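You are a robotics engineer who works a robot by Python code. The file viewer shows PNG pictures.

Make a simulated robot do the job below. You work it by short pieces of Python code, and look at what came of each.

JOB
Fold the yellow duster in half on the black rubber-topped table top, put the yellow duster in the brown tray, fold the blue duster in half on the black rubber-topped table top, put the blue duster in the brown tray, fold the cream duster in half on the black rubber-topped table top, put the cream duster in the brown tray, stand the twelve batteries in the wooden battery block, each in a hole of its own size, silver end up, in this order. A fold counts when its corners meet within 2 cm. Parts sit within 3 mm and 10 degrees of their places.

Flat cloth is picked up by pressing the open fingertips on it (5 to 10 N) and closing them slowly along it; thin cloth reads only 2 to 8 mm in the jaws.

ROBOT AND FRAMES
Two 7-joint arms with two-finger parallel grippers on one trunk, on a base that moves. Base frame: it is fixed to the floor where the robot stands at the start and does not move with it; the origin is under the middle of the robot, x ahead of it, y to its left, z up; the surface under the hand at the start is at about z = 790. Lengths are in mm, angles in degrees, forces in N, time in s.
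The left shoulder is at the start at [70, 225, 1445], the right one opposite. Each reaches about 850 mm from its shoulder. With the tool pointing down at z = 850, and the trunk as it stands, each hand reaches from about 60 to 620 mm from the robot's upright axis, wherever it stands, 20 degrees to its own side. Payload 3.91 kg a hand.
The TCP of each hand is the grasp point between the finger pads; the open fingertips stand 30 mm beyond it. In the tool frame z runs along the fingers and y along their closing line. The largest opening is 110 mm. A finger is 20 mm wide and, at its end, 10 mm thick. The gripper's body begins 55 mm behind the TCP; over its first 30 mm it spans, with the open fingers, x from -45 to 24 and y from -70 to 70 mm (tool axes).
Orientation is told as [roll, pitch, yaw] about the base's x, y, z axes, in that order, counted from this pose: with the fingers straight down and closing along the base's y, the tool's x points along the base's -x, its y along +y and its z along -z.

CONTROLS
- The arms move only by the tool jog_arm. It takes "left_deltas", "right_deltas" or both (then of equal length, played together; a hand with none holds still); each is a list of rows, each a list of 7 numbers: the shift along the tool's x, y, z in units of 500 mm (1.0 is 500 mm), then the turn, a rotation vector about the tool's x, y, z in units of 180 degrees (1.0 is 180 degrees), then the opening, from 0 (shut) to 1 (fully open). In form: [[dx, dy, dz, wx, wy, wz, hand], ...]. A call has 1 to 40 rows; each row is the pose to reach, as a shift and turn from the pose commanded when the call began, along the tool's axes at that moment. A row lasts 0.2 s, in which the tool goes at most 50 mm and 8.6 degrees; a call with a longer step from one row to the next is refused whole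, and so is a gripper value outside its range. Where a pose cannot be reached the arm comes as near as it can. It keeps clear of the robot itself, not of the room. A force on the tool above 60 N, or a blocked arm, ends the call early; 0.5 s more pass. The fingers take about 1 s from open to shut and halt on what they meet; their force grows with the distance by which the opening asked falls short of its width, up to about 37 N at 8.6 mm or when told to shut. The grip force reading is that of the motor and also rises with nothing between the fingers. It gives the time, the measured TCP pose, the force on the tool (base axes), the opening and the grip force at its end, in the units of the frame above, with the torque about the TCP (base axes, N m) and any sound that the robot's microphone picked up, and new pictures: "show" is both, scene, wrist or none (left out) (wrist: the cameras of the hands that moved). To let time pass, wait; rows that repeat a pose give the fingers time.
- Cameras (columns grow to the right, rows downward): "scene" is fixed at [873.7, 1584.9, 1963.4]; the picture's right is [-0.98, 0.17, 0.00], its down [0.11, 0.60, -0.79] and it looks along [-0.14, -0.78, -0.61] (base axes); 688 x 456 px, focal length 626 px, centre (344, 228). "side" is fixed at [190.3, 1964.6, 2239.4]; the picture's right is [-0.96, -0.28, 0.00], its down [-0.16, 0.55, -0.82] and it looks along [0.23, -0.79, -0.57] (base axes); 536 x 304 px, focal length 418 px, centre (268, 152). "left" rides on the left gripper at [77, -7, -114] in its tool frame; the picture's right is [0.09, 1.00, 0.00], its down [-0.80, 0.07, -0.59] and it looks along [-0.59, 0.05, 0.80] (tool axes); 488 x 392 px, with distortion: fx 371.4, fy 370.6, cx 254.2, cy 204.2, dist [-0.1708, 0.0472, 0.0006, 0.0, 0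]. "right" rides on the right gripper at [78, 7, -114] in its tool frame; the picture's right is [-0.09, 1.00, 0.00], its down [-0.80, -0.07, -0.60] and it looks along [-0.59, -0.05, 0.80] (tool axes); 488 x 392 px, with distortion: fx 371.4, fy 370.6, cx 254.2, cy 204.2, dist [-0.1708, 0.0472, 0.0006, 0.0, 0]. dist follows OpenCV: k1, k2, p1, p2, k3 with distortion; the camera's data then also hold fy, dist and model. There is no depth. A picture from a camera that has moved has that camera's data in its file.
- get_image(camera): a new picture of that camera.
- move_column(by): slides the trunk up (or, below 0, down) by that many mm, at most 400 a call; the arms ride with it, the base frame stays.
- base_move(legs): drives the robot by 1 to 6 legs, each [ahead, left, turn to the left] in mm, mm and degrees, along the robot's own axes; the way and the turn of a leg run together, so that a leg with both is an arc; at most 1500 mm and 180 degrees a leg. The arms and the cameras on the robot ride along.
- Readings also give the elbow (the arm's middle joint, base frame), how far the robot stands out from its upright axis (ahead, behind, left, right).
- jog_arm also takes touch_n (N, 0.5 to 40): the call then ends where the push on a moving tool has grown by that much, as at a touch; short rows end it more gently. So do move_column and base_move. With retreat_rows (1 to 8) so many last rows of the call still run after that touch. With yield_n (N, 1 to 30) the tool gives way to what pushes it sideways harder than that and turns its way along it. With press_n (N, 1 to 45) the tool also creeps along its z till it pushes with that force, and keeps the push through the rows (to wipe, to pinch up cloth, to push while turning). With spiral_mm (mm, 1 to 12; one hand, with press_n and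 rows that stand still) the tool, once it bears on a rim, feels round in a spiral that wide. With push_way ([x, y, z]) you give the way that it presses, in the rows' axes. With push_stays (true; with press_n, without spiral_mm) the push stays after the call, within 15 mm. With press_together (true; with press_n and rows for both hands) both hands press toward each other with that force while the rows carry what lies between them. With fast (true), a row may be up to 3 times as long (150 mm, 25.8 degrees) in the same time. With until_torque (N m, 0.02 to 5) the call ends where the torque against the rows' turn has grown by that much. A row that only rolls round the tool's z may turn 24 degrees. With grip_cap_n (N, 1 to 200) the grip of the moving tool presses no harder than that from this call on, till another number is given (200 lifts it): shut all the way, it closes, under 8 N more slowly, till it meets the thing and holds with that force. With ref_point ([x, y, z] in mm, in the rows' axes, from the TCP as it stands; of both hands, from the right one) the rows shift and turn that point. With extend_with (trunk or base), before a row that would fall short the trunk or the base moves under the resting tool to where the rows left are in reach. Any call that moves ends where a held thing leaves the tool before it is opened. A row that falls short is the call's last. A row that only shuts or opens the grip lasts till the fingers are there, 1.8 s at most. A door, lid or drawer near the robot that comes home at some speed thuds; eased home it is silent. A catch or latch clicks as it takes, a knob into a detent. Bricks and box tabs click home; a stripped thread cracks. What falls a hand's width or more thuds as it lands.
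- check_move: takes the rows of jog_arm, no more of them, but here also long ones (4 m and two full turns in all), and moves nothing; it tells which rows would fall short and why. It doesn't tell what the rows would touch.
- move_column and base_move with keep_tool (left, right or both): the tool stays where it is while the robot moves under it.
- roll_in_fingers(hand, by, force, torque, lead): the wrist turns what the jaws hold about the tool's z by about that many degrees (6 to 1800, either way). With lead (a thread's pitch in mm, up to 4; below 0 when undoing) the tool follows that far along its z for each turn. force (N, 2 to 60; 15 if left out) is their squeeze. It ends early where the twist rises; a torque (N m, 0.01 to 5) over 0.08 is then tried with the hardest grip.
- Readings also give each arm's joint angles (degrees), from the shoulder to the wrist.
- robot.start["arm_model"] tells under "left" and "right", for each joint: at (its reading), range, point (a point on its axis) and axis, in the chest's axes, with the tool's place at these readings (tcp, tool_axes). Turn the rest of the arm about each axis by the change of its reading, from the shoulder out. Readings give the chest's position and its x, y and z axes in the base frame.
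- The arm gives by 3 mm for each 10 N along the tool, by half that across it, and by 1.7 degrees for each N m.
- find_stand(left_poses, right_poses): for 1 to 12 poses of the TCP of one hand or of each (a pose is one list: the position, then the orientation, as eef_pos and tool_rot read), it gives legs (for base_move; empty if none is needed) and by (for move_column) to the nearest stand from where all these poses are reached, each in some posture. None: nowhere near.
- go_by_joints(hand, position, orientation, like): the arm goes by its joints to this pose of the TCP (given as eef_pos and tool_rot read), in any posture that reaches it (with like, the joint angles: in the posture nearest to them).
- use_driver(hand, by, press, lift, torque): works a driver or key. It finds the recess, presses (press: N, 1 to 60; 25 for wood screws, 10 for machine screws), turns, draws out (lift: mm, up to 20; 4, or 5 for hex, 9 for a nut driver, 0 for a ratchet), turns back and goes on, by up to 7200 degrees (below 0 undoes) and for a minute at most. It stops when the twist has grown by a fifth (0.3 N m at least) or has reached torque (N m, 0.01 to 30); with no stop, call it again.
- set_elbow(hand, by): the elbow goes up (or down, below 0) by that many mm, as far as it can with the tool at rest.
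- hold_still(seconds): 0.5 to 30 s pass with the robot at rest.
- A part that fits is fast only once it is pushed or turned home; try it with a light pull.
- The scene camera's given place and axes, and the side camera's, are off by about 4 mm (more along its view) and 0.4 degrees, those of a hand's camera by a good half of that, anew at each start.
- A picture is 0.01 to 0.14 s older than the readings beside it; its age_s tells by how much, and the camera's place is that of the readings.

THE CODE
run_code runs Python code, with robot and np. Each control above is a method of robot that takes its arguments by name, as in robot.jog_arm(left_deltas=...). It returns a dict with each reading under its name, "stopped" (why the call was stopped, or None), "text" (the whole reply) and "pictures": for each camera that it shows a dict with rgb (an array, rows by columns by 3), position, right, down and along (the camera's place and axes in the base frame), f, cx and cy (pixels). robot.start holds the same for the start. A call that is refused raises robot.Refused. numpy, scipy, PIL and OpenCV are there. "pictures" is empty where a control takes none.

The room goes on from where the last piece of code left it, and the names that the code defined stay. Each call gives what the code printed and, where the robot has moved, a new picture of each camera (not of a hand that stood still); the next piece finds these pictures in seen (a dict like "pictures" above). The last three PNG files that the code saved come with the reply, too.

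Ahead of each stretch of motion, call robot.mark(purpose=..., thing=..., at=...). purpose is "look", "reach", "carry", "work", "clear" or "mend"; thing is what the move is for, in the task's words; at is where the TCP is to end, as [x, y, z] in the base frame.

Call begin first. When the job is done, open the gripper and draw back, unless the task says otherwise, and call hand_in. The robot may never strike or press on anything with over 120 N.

Request:
begin()

```text
The code runs in /workdir/runs/start0.
time_s: 0.0
left_eef_pos: [405.0, 275.4, 1103.5]
left_tool_rot: [-0.2, 0.0, 0.2]
left_ft_force: [0.0, 0.0, 0.0]
left_ft_torque: [0.0, 0.0, 0.0]
left_finger_gap: 110.0
left_grasp_force: 0.1
left_joint angles: [78.7, 64.3, -91.5, 113.9, -81.1, -9.2, 139.2]
left_elbow: [215.0, 487.0, 1415.0]
right_eef_pos: [436.4, -78.0, 1011.6]
right_tool_rot: [-0.1, 0.1, 0.0]
right_ft_force: [0.0, 0.0, 0.0]
right_ft_torque: [0.0, 0.0, 0.0]
right_finger_gap: 110.0
right_grasp_force: 0.0
right_joint angles: [2.7, -0.9, -22.1, 99.4, 0.5, -102.1, 21.6]
right_elbow: [103.0, -213.0, 1146.0]
trunk travel left (down, up): [-940.0, 0.0]
robot x, y, heading: [0.6, -2.6, -0.3]
stands out: [480.0, 260.0, 560.0, 280.0]
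chest position: [4.7, 1.9, 1444.8]
chest axes: [[1.0, 0.0, -0.0033], [0.0, 1.0, -0.0013], [0.0033, 0.0013, 1.0]]
at 0 s; pictures: scene, right, left, side
```

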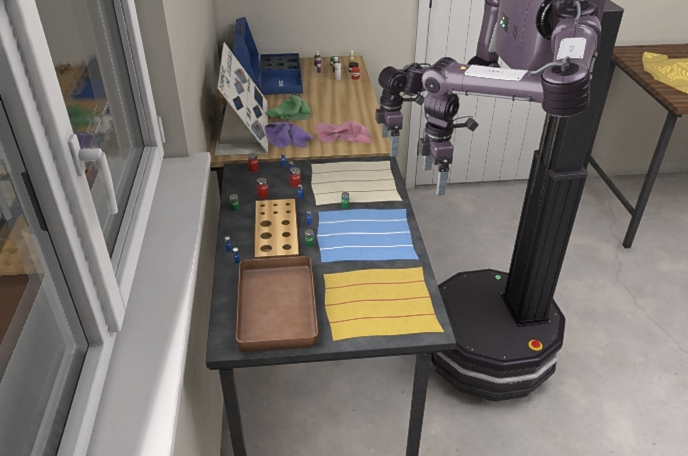

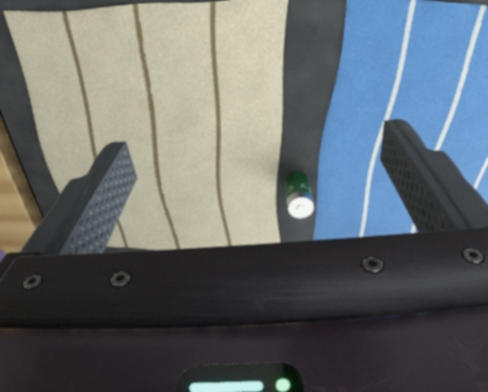

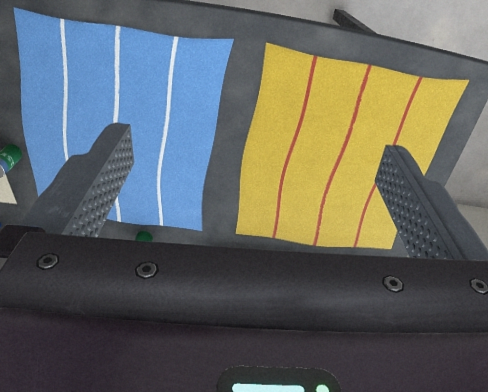

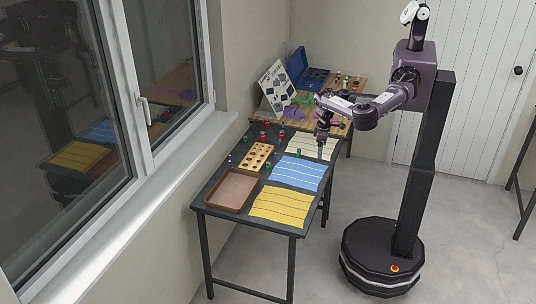

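```python
import numpy as np, cv2, json
from PIL import Image
S=robot.start
print(S.keys())
for k,v in S['pictures'].items():
    print(k,{a:(b if a!='rgb' else b.shape) for a,b in v.items()})
print(S['arm_model'])
print(S['text'])
def crop(p,box,s,name):
    im=Image.fromarray(p['rgb']).crop(box); im=im.resize((int(im.width*s),int(im.height*s)),Image.LANCZOS); im.save(name)
crop(S['pictures']['scene'],(195,140,465,380),4.5,'a.png')
crop(S['pictures']['scene'],(210,140,360,280),8,'b.png')
crop(S['pictures']['side'],(180,100,360,250),6,'c.png')
```

```text
dict_keys(['stopped', 'text', 'time_s', 'left_eef_pos', 'left_tool_rot', 'left_ft_force', 'left_ft_torque', 'left_finger_gap', 'left_grasp_force', 'left_joint angles', 'left_elbow', 'right_eef_pos', 'right_tool_rot', 'right_ft_force', 'right_ft_torque', 'right_finger_gap', 'right_grasp_force', 'right_joint angles', 'right_elbow', 'trunk travel left (down, up)', 'robot x, y, heading', 'stands out', 'chest position', 'chest axes', 'pictures', 'arm_model'])
scene {'position': array([ 873.7, 1584.9, 1963.4]), 'right': array([-0.985 ,  0.1727,  0.    ]), 'down': array([ 0.1052,  0.6003, -0.7928]), 'along': array([-0.1369, -0.7809, -0.6094]), 'f': 626.4, 'cx': 344.0, 'cy': 228.0, 'age_s': 0.053, 'rgb': (456, 688, 3)}
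right {'position': array([ 359. ,  -71.4, 1126.3]), 'right': array([ 8.860e-02,  9.961e-01, -8.000e-04]), 'down': array([ 0.8002, -0.0707,  0.5956]), 'along': array([ 0.5931, -0.0534, -0.8032]), 'f': 371.4, 'cx': 254.2, 'cy': 204.2, 'fy': 370.6, 'dist': array([-0.1708,  0.0472,  0.0006,  0.    ,  0.    ]), 'model': 'radial', 'age_s': 0.034, 'rgb': (392, 488, 3)}
left {'position': array([ 327.8,  268.8, 1217.8]), 'right': array([-0.0916,  0.9958, -0.0028]), 'down': array([0.7999, 0.0753, 0.5955]), 'along': array([ 0.5932,  0.0523, -0.8033]), 'f': 371.4, 'cx': 254.2, 'cy': 204.2, 'fy': 370.6, 'dist': array([-0.1708,  0.0472,  0.0006,  0.    ,  0.    ]), 'model': 'radial', 'age_s': 0.038, 'rgb': (392, 488, 3)}
side {'position': array([ 190.3, 1964.6, 2239.4]), 'right': array([-0.9613, -0.2755,  0.    ]), 'down': array([-0.1566,  0.5464, -0.8227]), 'along': array([ 0.2267, -0.7909, -0.5684]), 'f': 417.6, 'cx': 268.0, 'cy': 152.0, 'age_s': 0.106, 'rgb': (304, 536, 3)}
{'left': {'at': [78.69, 64.26, -91.48, 113.9, -81.06, -9.22, 139.19], 'range': [[-66.0, 170.0], [-23.0, 147.0], [-147.0, 147.0], [2.0, 144.0], [-84.0, 84.0], [-115.0, 115.0], [-172.0, 172.0]], 'point': [[65.3, 153.1, 0.6], [65.3, 223.1, 0.7], [103.6, 304.1, -6.7], [210.7, 484.7, -28.0], [405.3, 280.5, -73.7], [396.7, 272.6, -147.7], [397.0, 272.6, -202.7]], 'axis': [[0.0, -1.0, -0.0013], [0.1929, -0.0013, 0.9812], [-0.4261, -0.9009, 0.0826], [-0.2157, 0.0125, -0.9764], [-0.7455, -0.6479, 0.1563], [-0.6565, 0.7543, -0.0044], [-0.0058, 0.0008, 1.0]], 'slides': [False, False, False, False, False, False, False], 'tcp': [397.8, 272.4, -337.7], 'tool_axes': [[-1.0, -0.0039, -0.0058], [-0.0039, 1.0, -0.0008], [0.0058, -0.0008, -1.0]]}, 'right': {'at': [2.68, -0.89, -22.08, 99.41, 0.51, -102.12, 21.62], 'range': [[-66.0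, 170.0], [-23.0, 147.0], [-147.0, 147.0], [2.0, 144.0], [-84.0, 84.0], [-115.0, 115.0], [-172.0, 172.0]], 'point': [[65.3, -156.9, 0.2], [65.3, -226.9, 0.1], [69.8, -225.4, -89.8], [98.8, -214.3, -298.4], [360.6, -107.9, -256.6], [428.7, -80.9, -240.4], [429.0, -80.9, -295.4]], 'axis': [[0.0, -1.0, -0.0013], [-0.9987, 0.0001, -0.0501], [0.0501, 0.0169, -0.9986], [0.3762, -0.9265, 0.0032], [0.2007, 0.0781, -0.9765], [0.3681, -0.9298, 0.0013], [0.0057, 0.0009, -1.0]], 'slides': [False, False, False, False, False, False, False], 'tcp': [429.8, -80.7, -430.4], 'tool_axes': [[-1.0, 0.0003, -0.0057], [0.0003, 1.0, 0.0009], [0.0057, 0.0009, -1.0]]}}
time_s: 0.0
left_eef_pos: [405.0, 275.4, 1103.5]
left_tool_rot: [-0.2, 0.0, 0.2]
left_ft_force: [0.0, 0.0, 0.0]
left_ft_torque: [0.0, 0.0, 0.0]
left_finger_gap: 110.0
left_grasp_force: 0.1
left_joint angles: [78.7, 64.3, -91.5, 113.9, -81.1, -9.2, 139.2]
left_elbow: [215.0, 487.0, 1415.0]
right_eef_pos: [436.4, -78.0, 1011.6]
right_tool_rot: [-0.1, 0.1, 0.0]
right_ft_force: [0.0, 0.0, 0.0]
right_ft_torque: [0.0, 0.0, 0.0]
right_finger_gap: 110.0
right_grasp_force: 0.0
right_joint angles: [2.7, -0.9, -22.1, 99.4, 0.5, -102.1, 21.6]
right_elbow: [103.0, -213.0, 1146.0]
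trunk travel left (down, up): [-940.0, 0.0]
robot x, y, heading: [0.6, -2.6, -0.3]
stands out: [480.0, 260.0, 560.0, 280.0]
chest position: [4.7, 1.9, 1444.8]
chest axes: [[1.0, 0.0, -0.0033], [0.0, 1.0, -0.0013], [0.0033, 0.0013, 1.0]]
at 0 s; pictures: a.png, b.png, c.png
```

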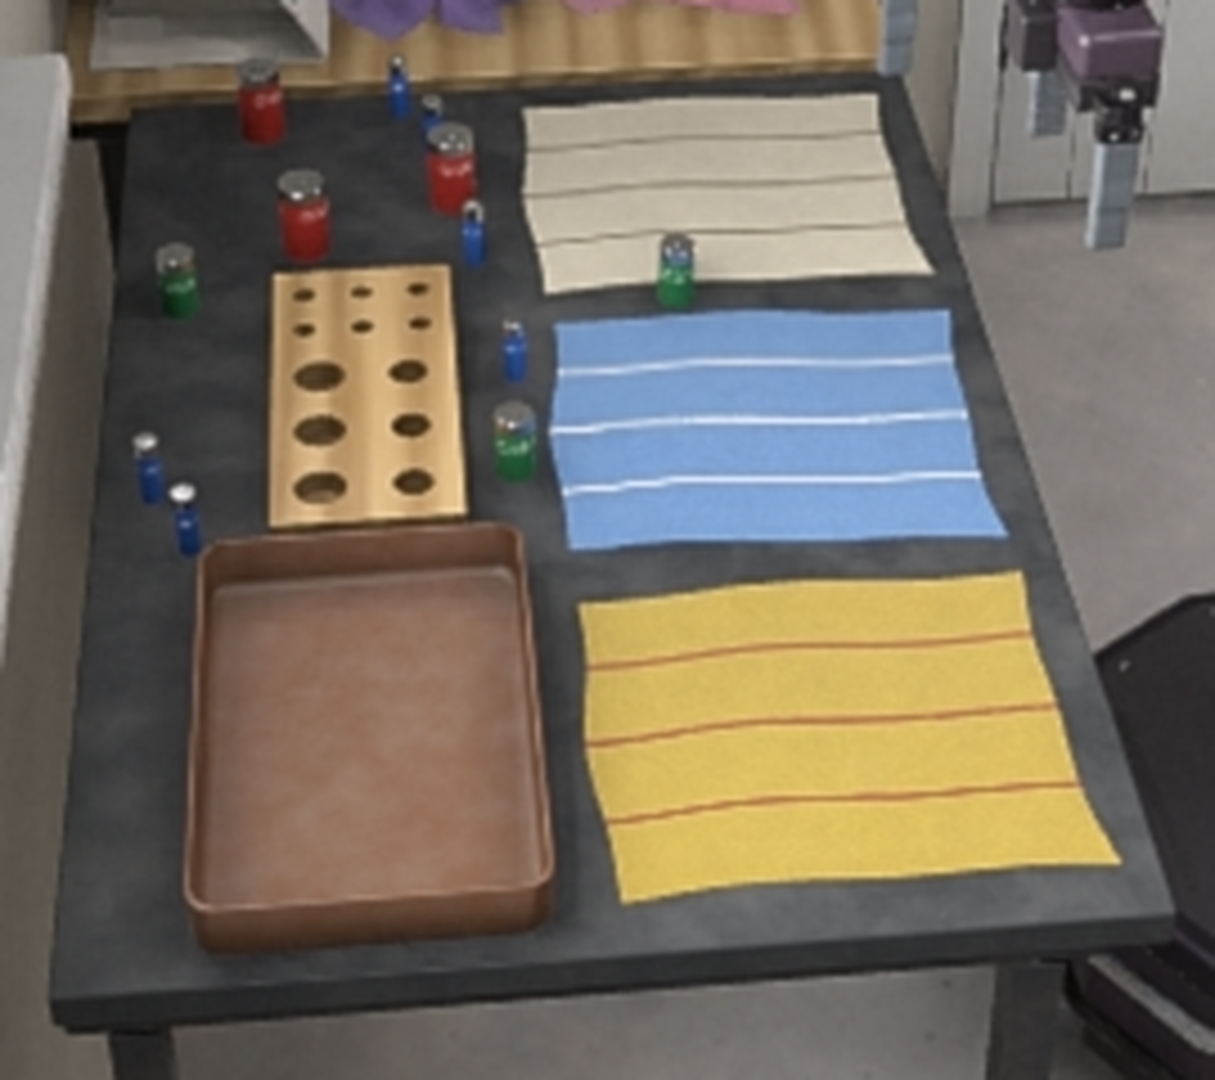

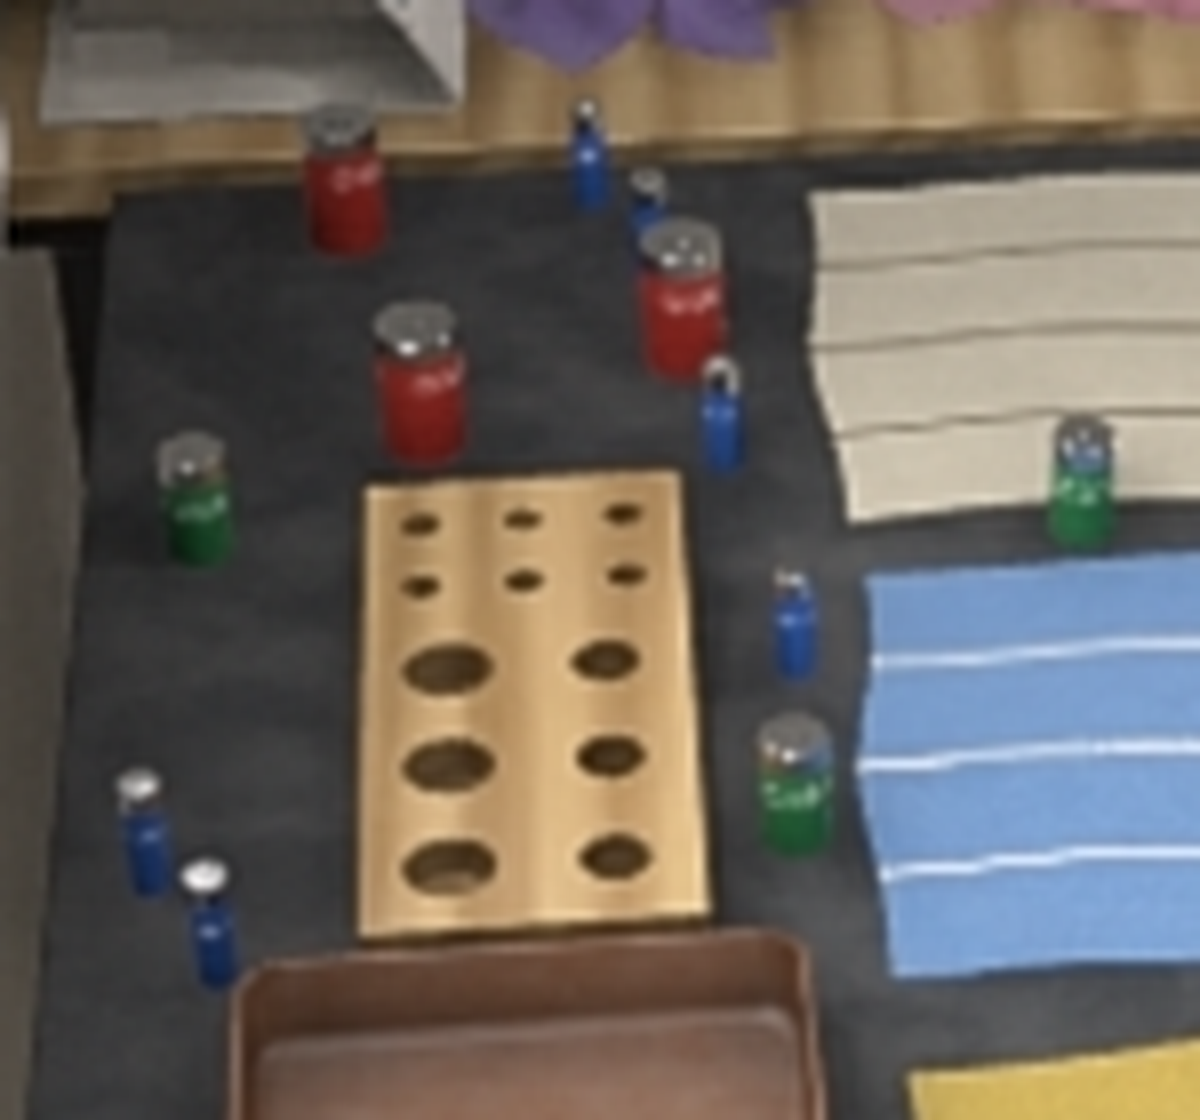

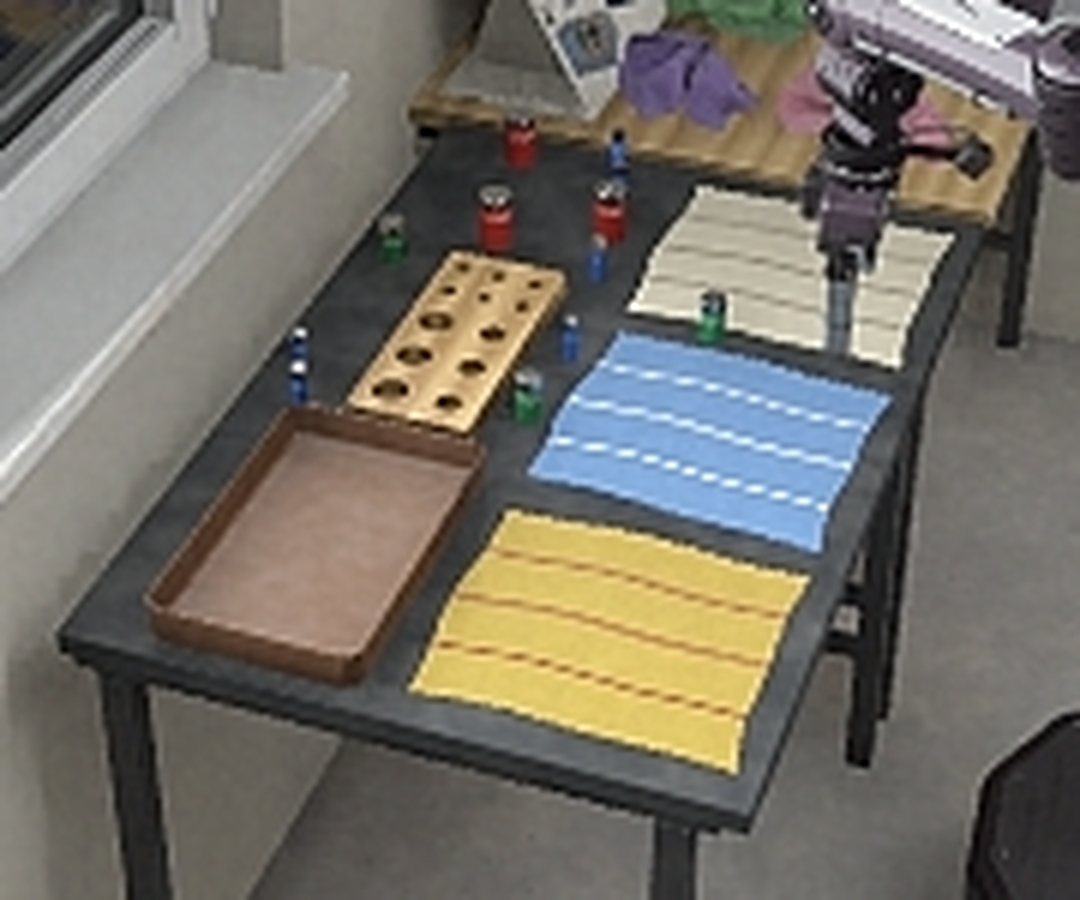

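```python
from scipy.spatial.transform import Rotation as Rot
def camR(p):
    R=np.array([p['right'],p['down'],p['along']],float).T
    U,_,Vt=np.linalg.svd(R); return U@Vt
def K(p): return np.array([[p['f'],0,p['cx']],[0,p.get('fy',p['f']),p['cy']],[0,0,1.]])
def proj(p,P):
    P=np.atleast_2d(np.array(P,float)); c=(P-p['position'])@camR(p)
    x=c[:,0]/c[:,2]; y=c[:,1]/c[:,2]
    if 'dist' in p:
        k1,k2,p1,p2,k3=p['dist']; r2=x*x+y*y; d=1+k1*r2+k2*r2*r2
        x,y=x*d+2*p1*x*y+p2*(r2+2*x*x), y*d+p1*(r2+2*y*y)+2*p2*x*y
    return np.stack([p['f']*x+p['cx'],p.get('fy',p['f'])*y+p['cy']],1)
def rays(p,uv):
    uv=np.atleast_2d(np.array(uv,float))
    n=cv2.undistortPointsIter(uv.reshape(-1,1,2),K(p),np.array(p.get('dist',np.zeros(5)),float),None,None,(cv2.TERM_CRITERIA_COUNT|cv2.TERM_CRITERIA_EPS,50,1e-9)).reshape(-1,2)
    d=np.c_[n,np.ones(len(n))]@camR(p).T
    return d/np.linalg.norm(d,axis=1,keepdims=True)
def bp(p,uv,z):
    d=rays(p,uv); t=(z-p['position'][2])/d[:,2]
    return p['position']+d*t[:,None]
def tri(obs):
    A=np.zeros((3,3)); b=np.zeros(3)
    for p,uv in obs:
        d=rays(p,uv)[0]; M=np.eye(3)-np.outer(d,d); A+=M; b+=M@p['position']
    X=np.linalg.solve(A,b)
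    return X,[np.round(proj(p,X)[0]-uv,1) for p,uv in obs]
def ortho(p,z,xr,yr,s=1.0,grid=50,name=None):
    # picture: up = +x, left = +y
    xs=np.arange(xr[1],xr[0],-1/s); ys=np.arange(yr[1],yr[0],-1/s)
    X,Y=np.meshgrid(xs,ys,indexing='ij')
    P=np.c_[X.ravel(),Y.ravel(),np.full(X.size,z)]
    uv=proj(p,P).astype(np.float32)
    c=(P-p['position'])@camR(p); bad=(c[:,2]<=0)|(np.hypot(c[:,0],c[:,1])/np.abs(c[:,2])>1.2)
    uv[bad]=-100
    im=cv2.remap(p['rgb'],uv[:,0].reshape(X.shape),uv[:,1].reshape(X.shape),cv2.INTER_CUBIC)
    im=np.ascontiguousarray(im)
    if grid:
        o=im.copy()
        for x in range(int(np.ceil(xr[0]/grid))*grid,int(xr[1]),grid):
            r=int(round((xr[1]-x)*s)); cv2.line(o,(0,r),(im.shape[1],r),(255,255,255),1)
        for y in range(int(np.ceil(yr[0]/grid))*grid,int(yr[1]),grid):
            c_=int(round((yr[1]-y)*s)); cv2.line(o,(c_,0),(c_,im.shape[0]),(255,255,255),1)
        im=cv2.addWeighted(im,0.75,o,0.25,0)
        for x in range(int(np.ceil(xr[0]/grid))*grid,int(xr[1]),grid):
            r=int(round((xr[1]-x)*s)); cv2.putText(im,str(x),(2,r-2),0,0.4,(0,255,255),1)
        for y in range(int(np.ceil(yr[0]/grid))*grid,int(yr[1]),grid):
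            c_=int(round((yr[1]-y)*s)); cv2.putText(im,str(y),(c_+2,12),0,0.4,(0,255,255),1)
    if name: Image.fromarray(im).save(name)
    return im
P0=S['pictures']
ortho(P0['scene'],790,(250,950),(-500,650),1.2,name='a.png')
ortho(P0['left'],790,(250,950),(-500,650),1.2,name='b.png')
ortho(P0['right'],790,(250,950),(-500,650),1.2,name='c.png')
```

```text
at 0 s; pictures: a.png, b.png, c.png
```

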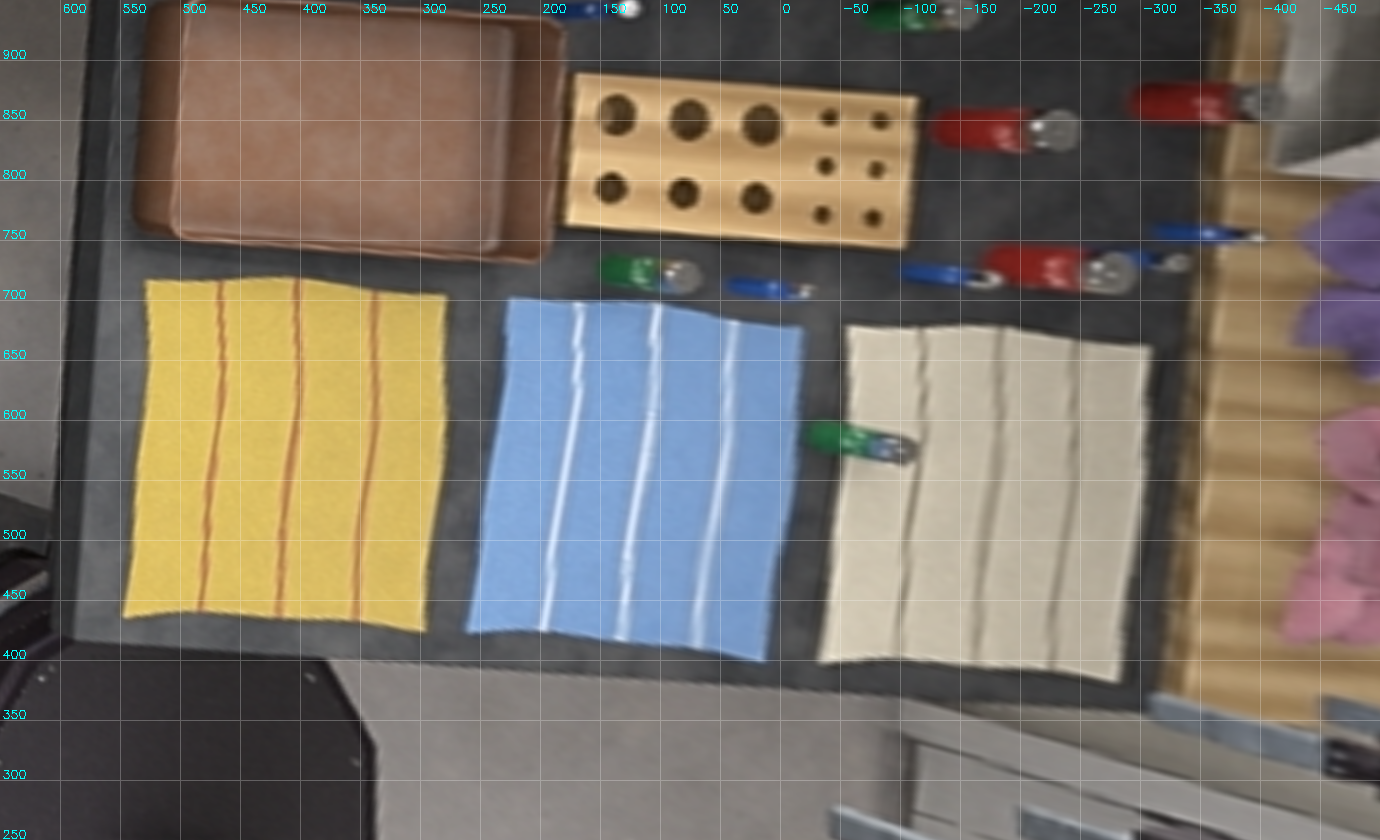

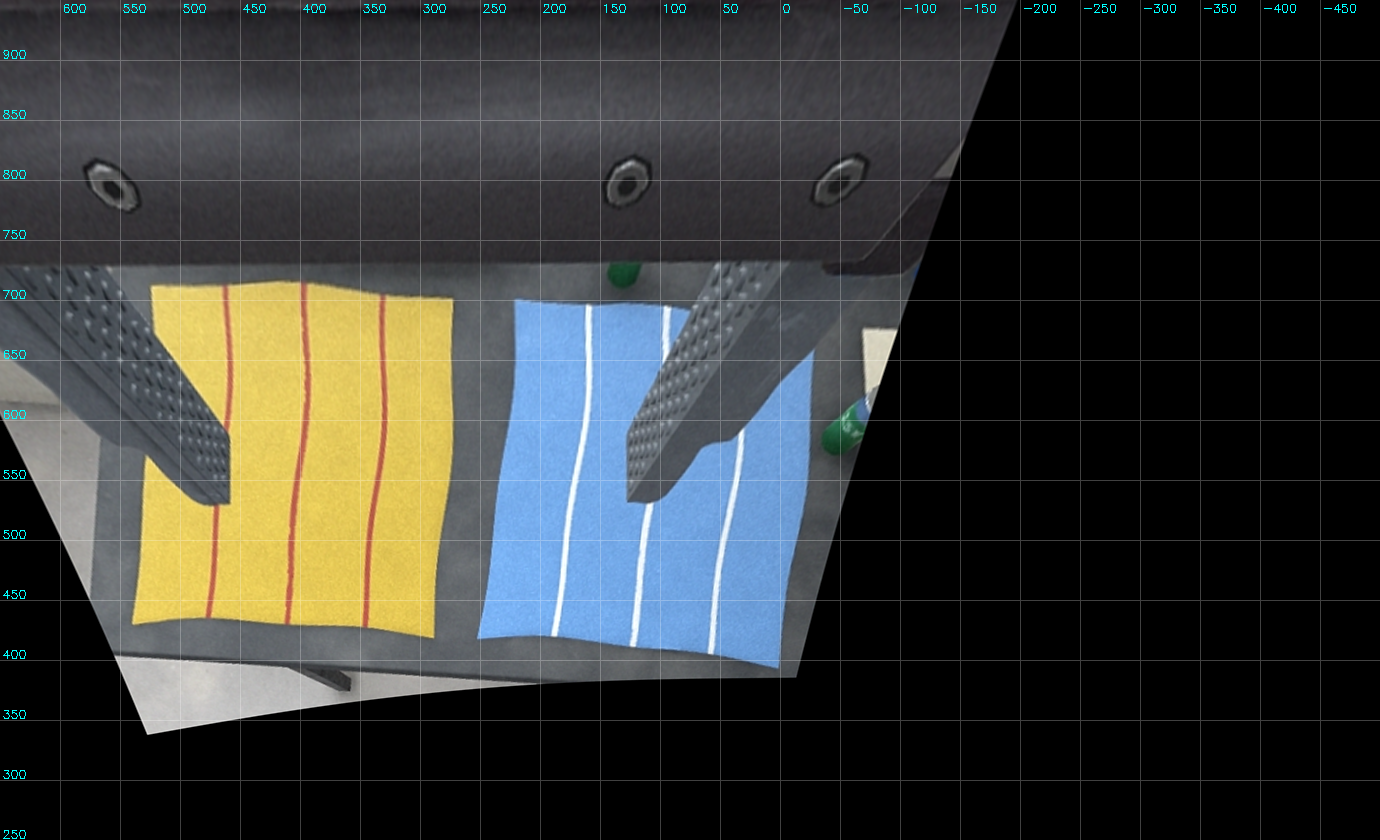

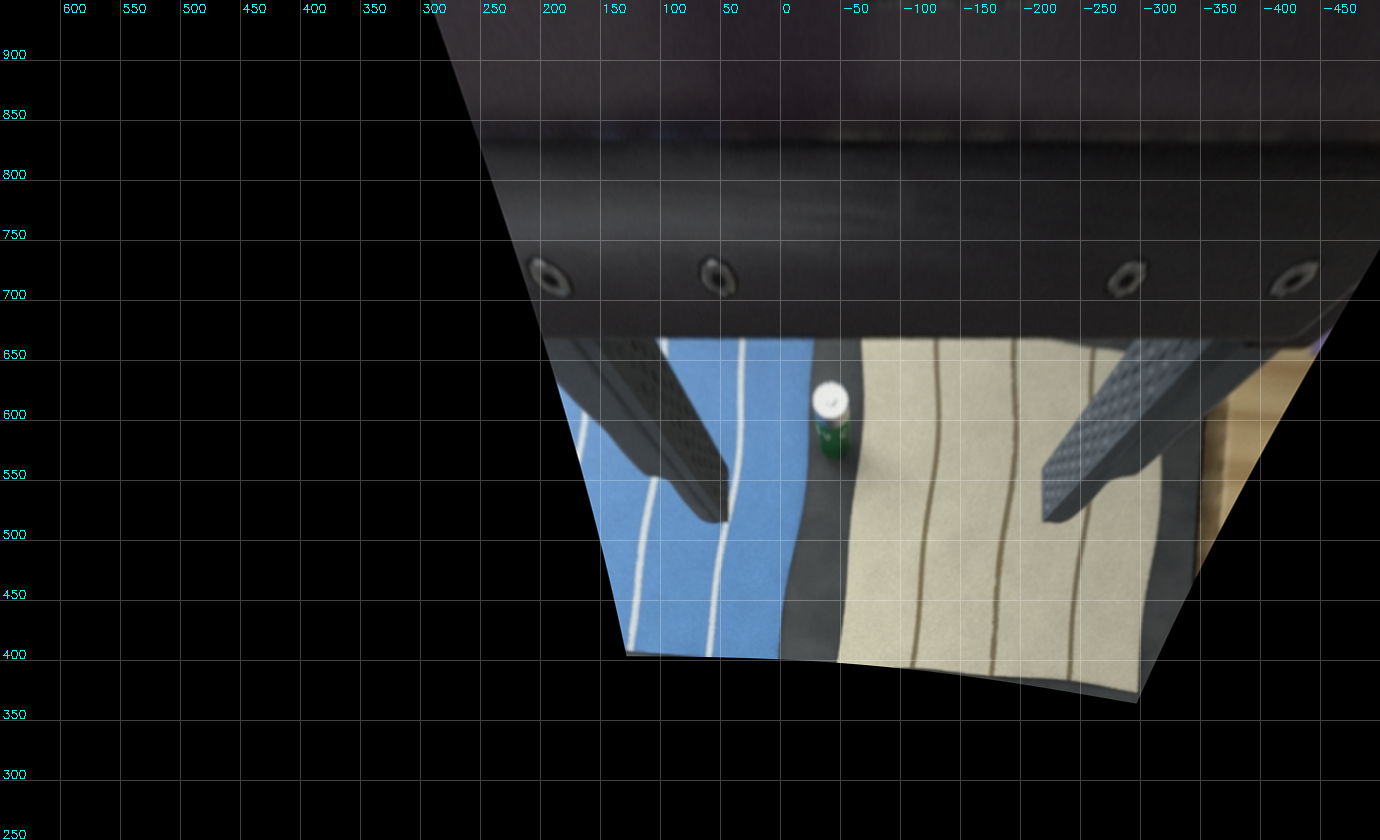

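```python
def avg(cam,n=6):
    ps=[robot.get_image(camera=cam) for _ in range(n)]
    ps=[p['pictures'][cam] if 'pictures' in p else p for p in ps]
    q=dict(ps[-1]); q['rgb']=np.clip(np.mean([p['rgb'].astype(float) for p in ps],0)+0.5,0,255).astype(np.uint8); return q
A0={c:avg(c) for c in ['scene','side','left','right']}
def zoom(p,box,s,name=None,step=10,pts=None,gamma=1.0):
    x0,y0,x1,y1=box
    M=np.array([[s,0,-x0*s],[0,s,-y0*s]],float)
    im=cv2.warpAffine(p['rgb'],M,(int((x1-x0)*s),int((y1-y0)*s)),flags=cv2.INTER_CUBIC)
    if gamma!=1: im=(255*(im/255.)**gamma).astype(np.uint8)
    im=np.ascontiguousarray(im)
    if step:
        for u in range(int(np.ceil(x0/step))*step,int(x1),step):
            c=int((u-x0)*s); cv2.line(im,(c,0),(c,6),(0,255,255),1); cv2.putText(im,str(u),(c-10,18),0,0.35,(0,255,255),1)
        for v in range(int(np.ceil(y0/step))*step,int(y1),step):
            r=int((v-y0)*s); cv2.line(im,(0,r),(6,r),(0,255,255),1); cv2.putText(im,str(v),(8,r+4),0,0.35,(0,255,255),1)
    if pts is not None:
        for u,v in pts: cv2.circle(im,(int(round((u-x0)*s)),int(round((v-y0)*s))),2,(255,0,255),-1)
    if name: Image.fromarray(im).save(name)
    return im
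zoom(A0['side'],(170,0,500,304),3.5,'a.png',20,gamma=0.7)
zoom(A0['scene'],(350,0,688,456),2.5,'b.png',20,gamma=0.7)
zoom(A0['scene'],(200,235,340,375),8,'c.png',10)
```

```text
at 0 s; pictures: a.png, b.png, c.png
```

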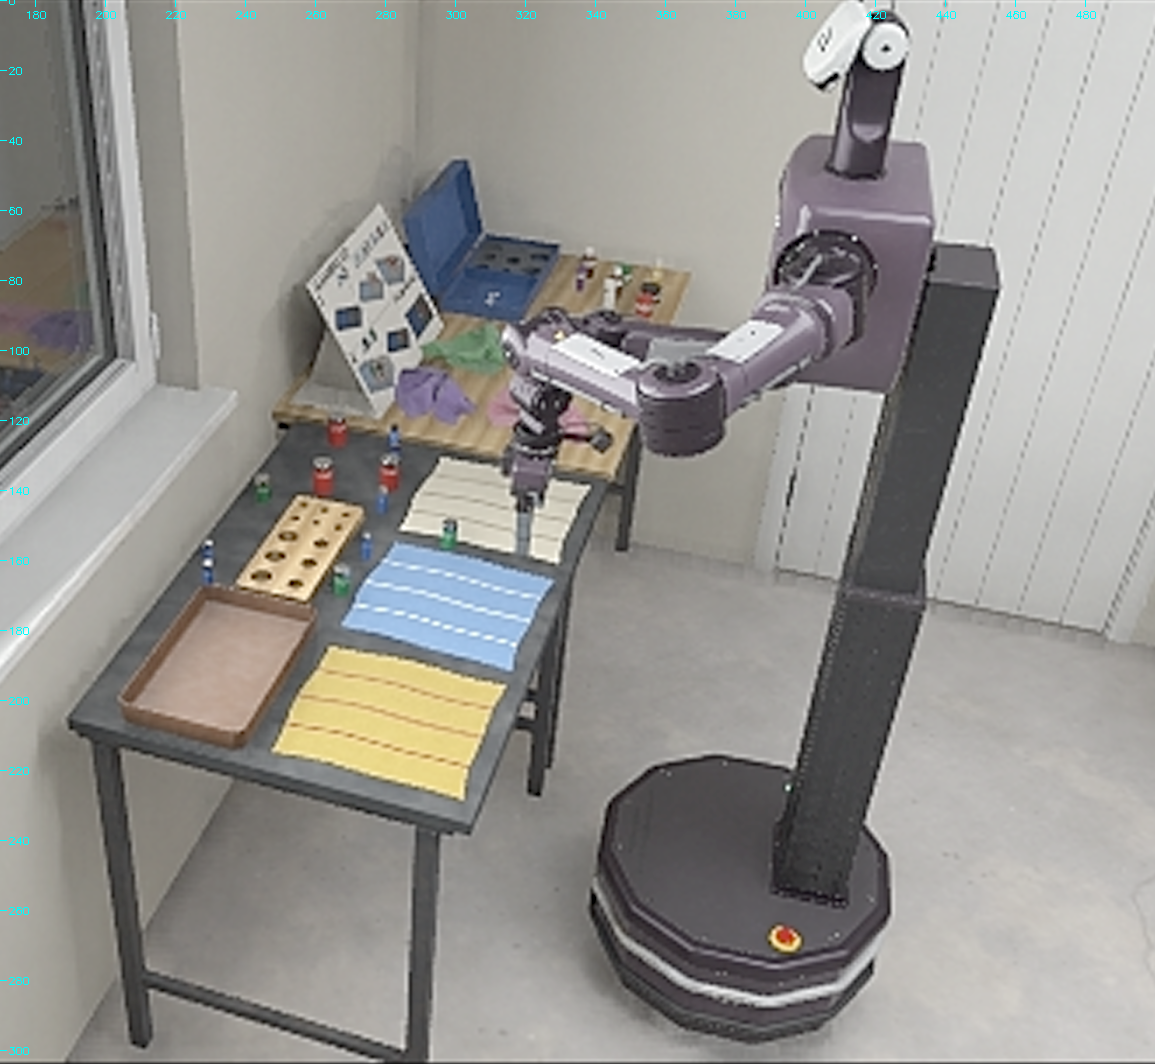

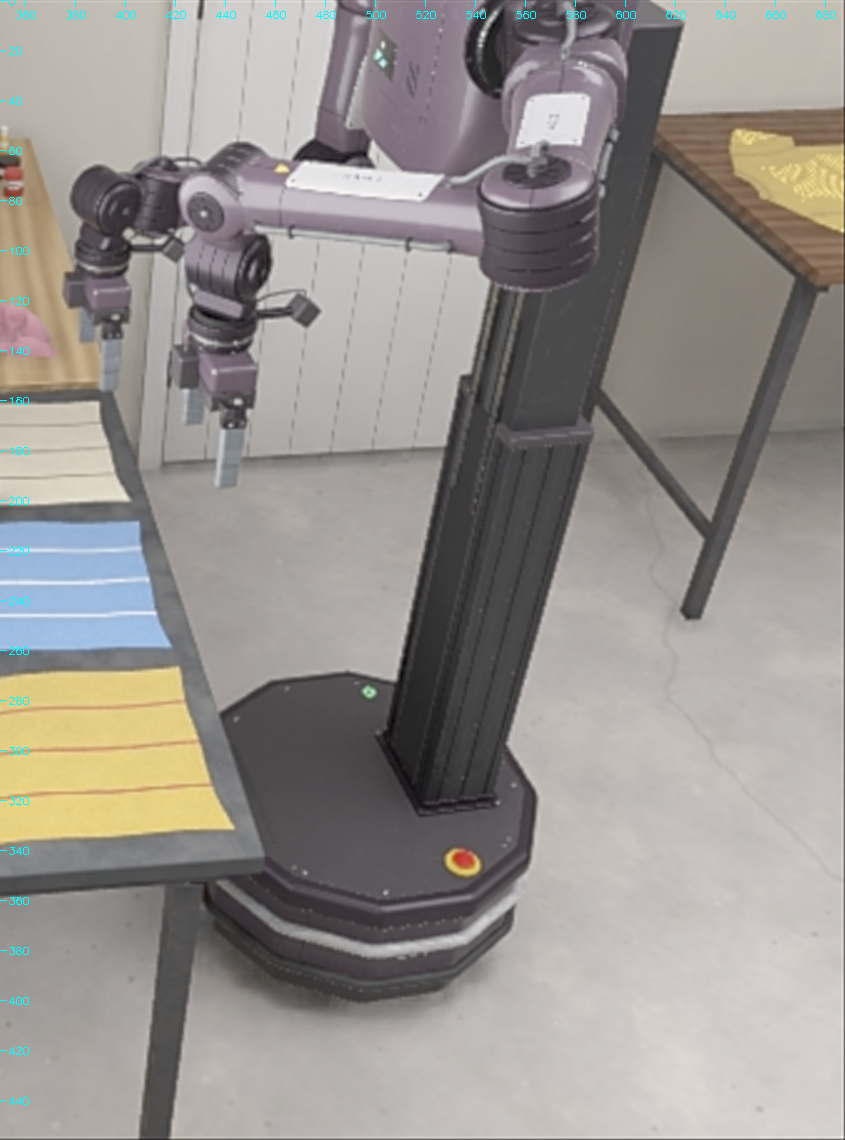

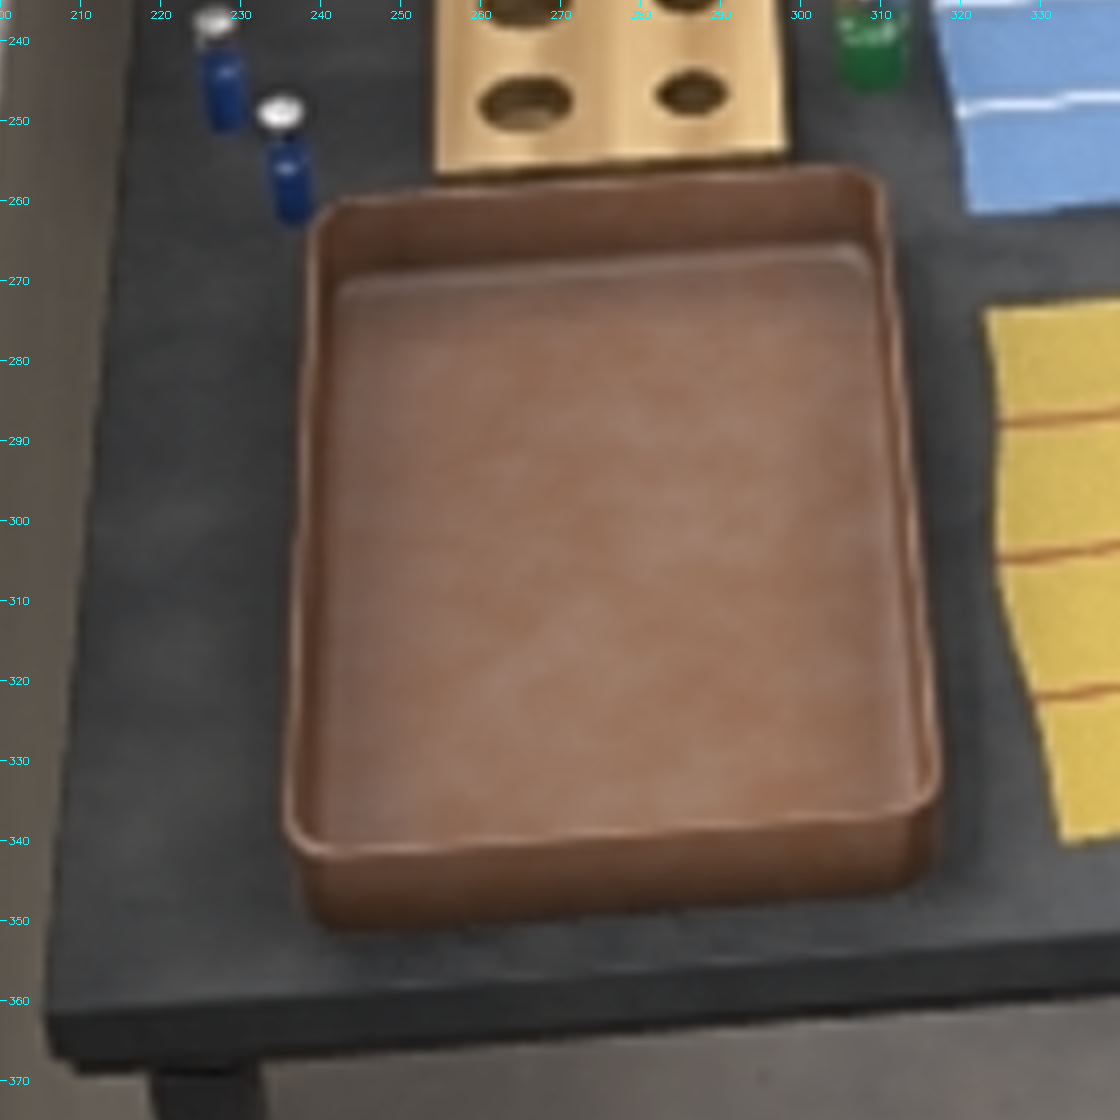

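```python
from scipy.optimize import least_squares
def cmask(p,col):
    hsv=cv2.cvtColor(p['rgb'],cv2.COLOR_RGB2HSV).astype(int); h,s,v=hsv[...,0],hsv[...,1],hsv[...,2]
    if col=='yellow': m=(h>=18)&(h<=32)&(s>110)&(v>110)
    if col=='blue': m=(h>=100)&(h<=115)&(s>70)&(v>130)
    if col=='cream': m=(h>=15)&(h<=40)&(s>18)&(s<80)&(v>130)
    m=cv2.morphologyEx(m.astype(np.uint8),cv2.MORPH_CLOSE,np.ones((5,5),np.uint8))
    return m
zoom(A0['left'],(0,0,488,260),2.8,'a.png',20)
zoom(A0['right'],(0,0,488,260),2.8,'b.png',20)
zoom(A0['scene'],(300,150,460,350),6,'c.png',10)
```

```text
at 0 s; pictures: a.png, b.png, c.png
```

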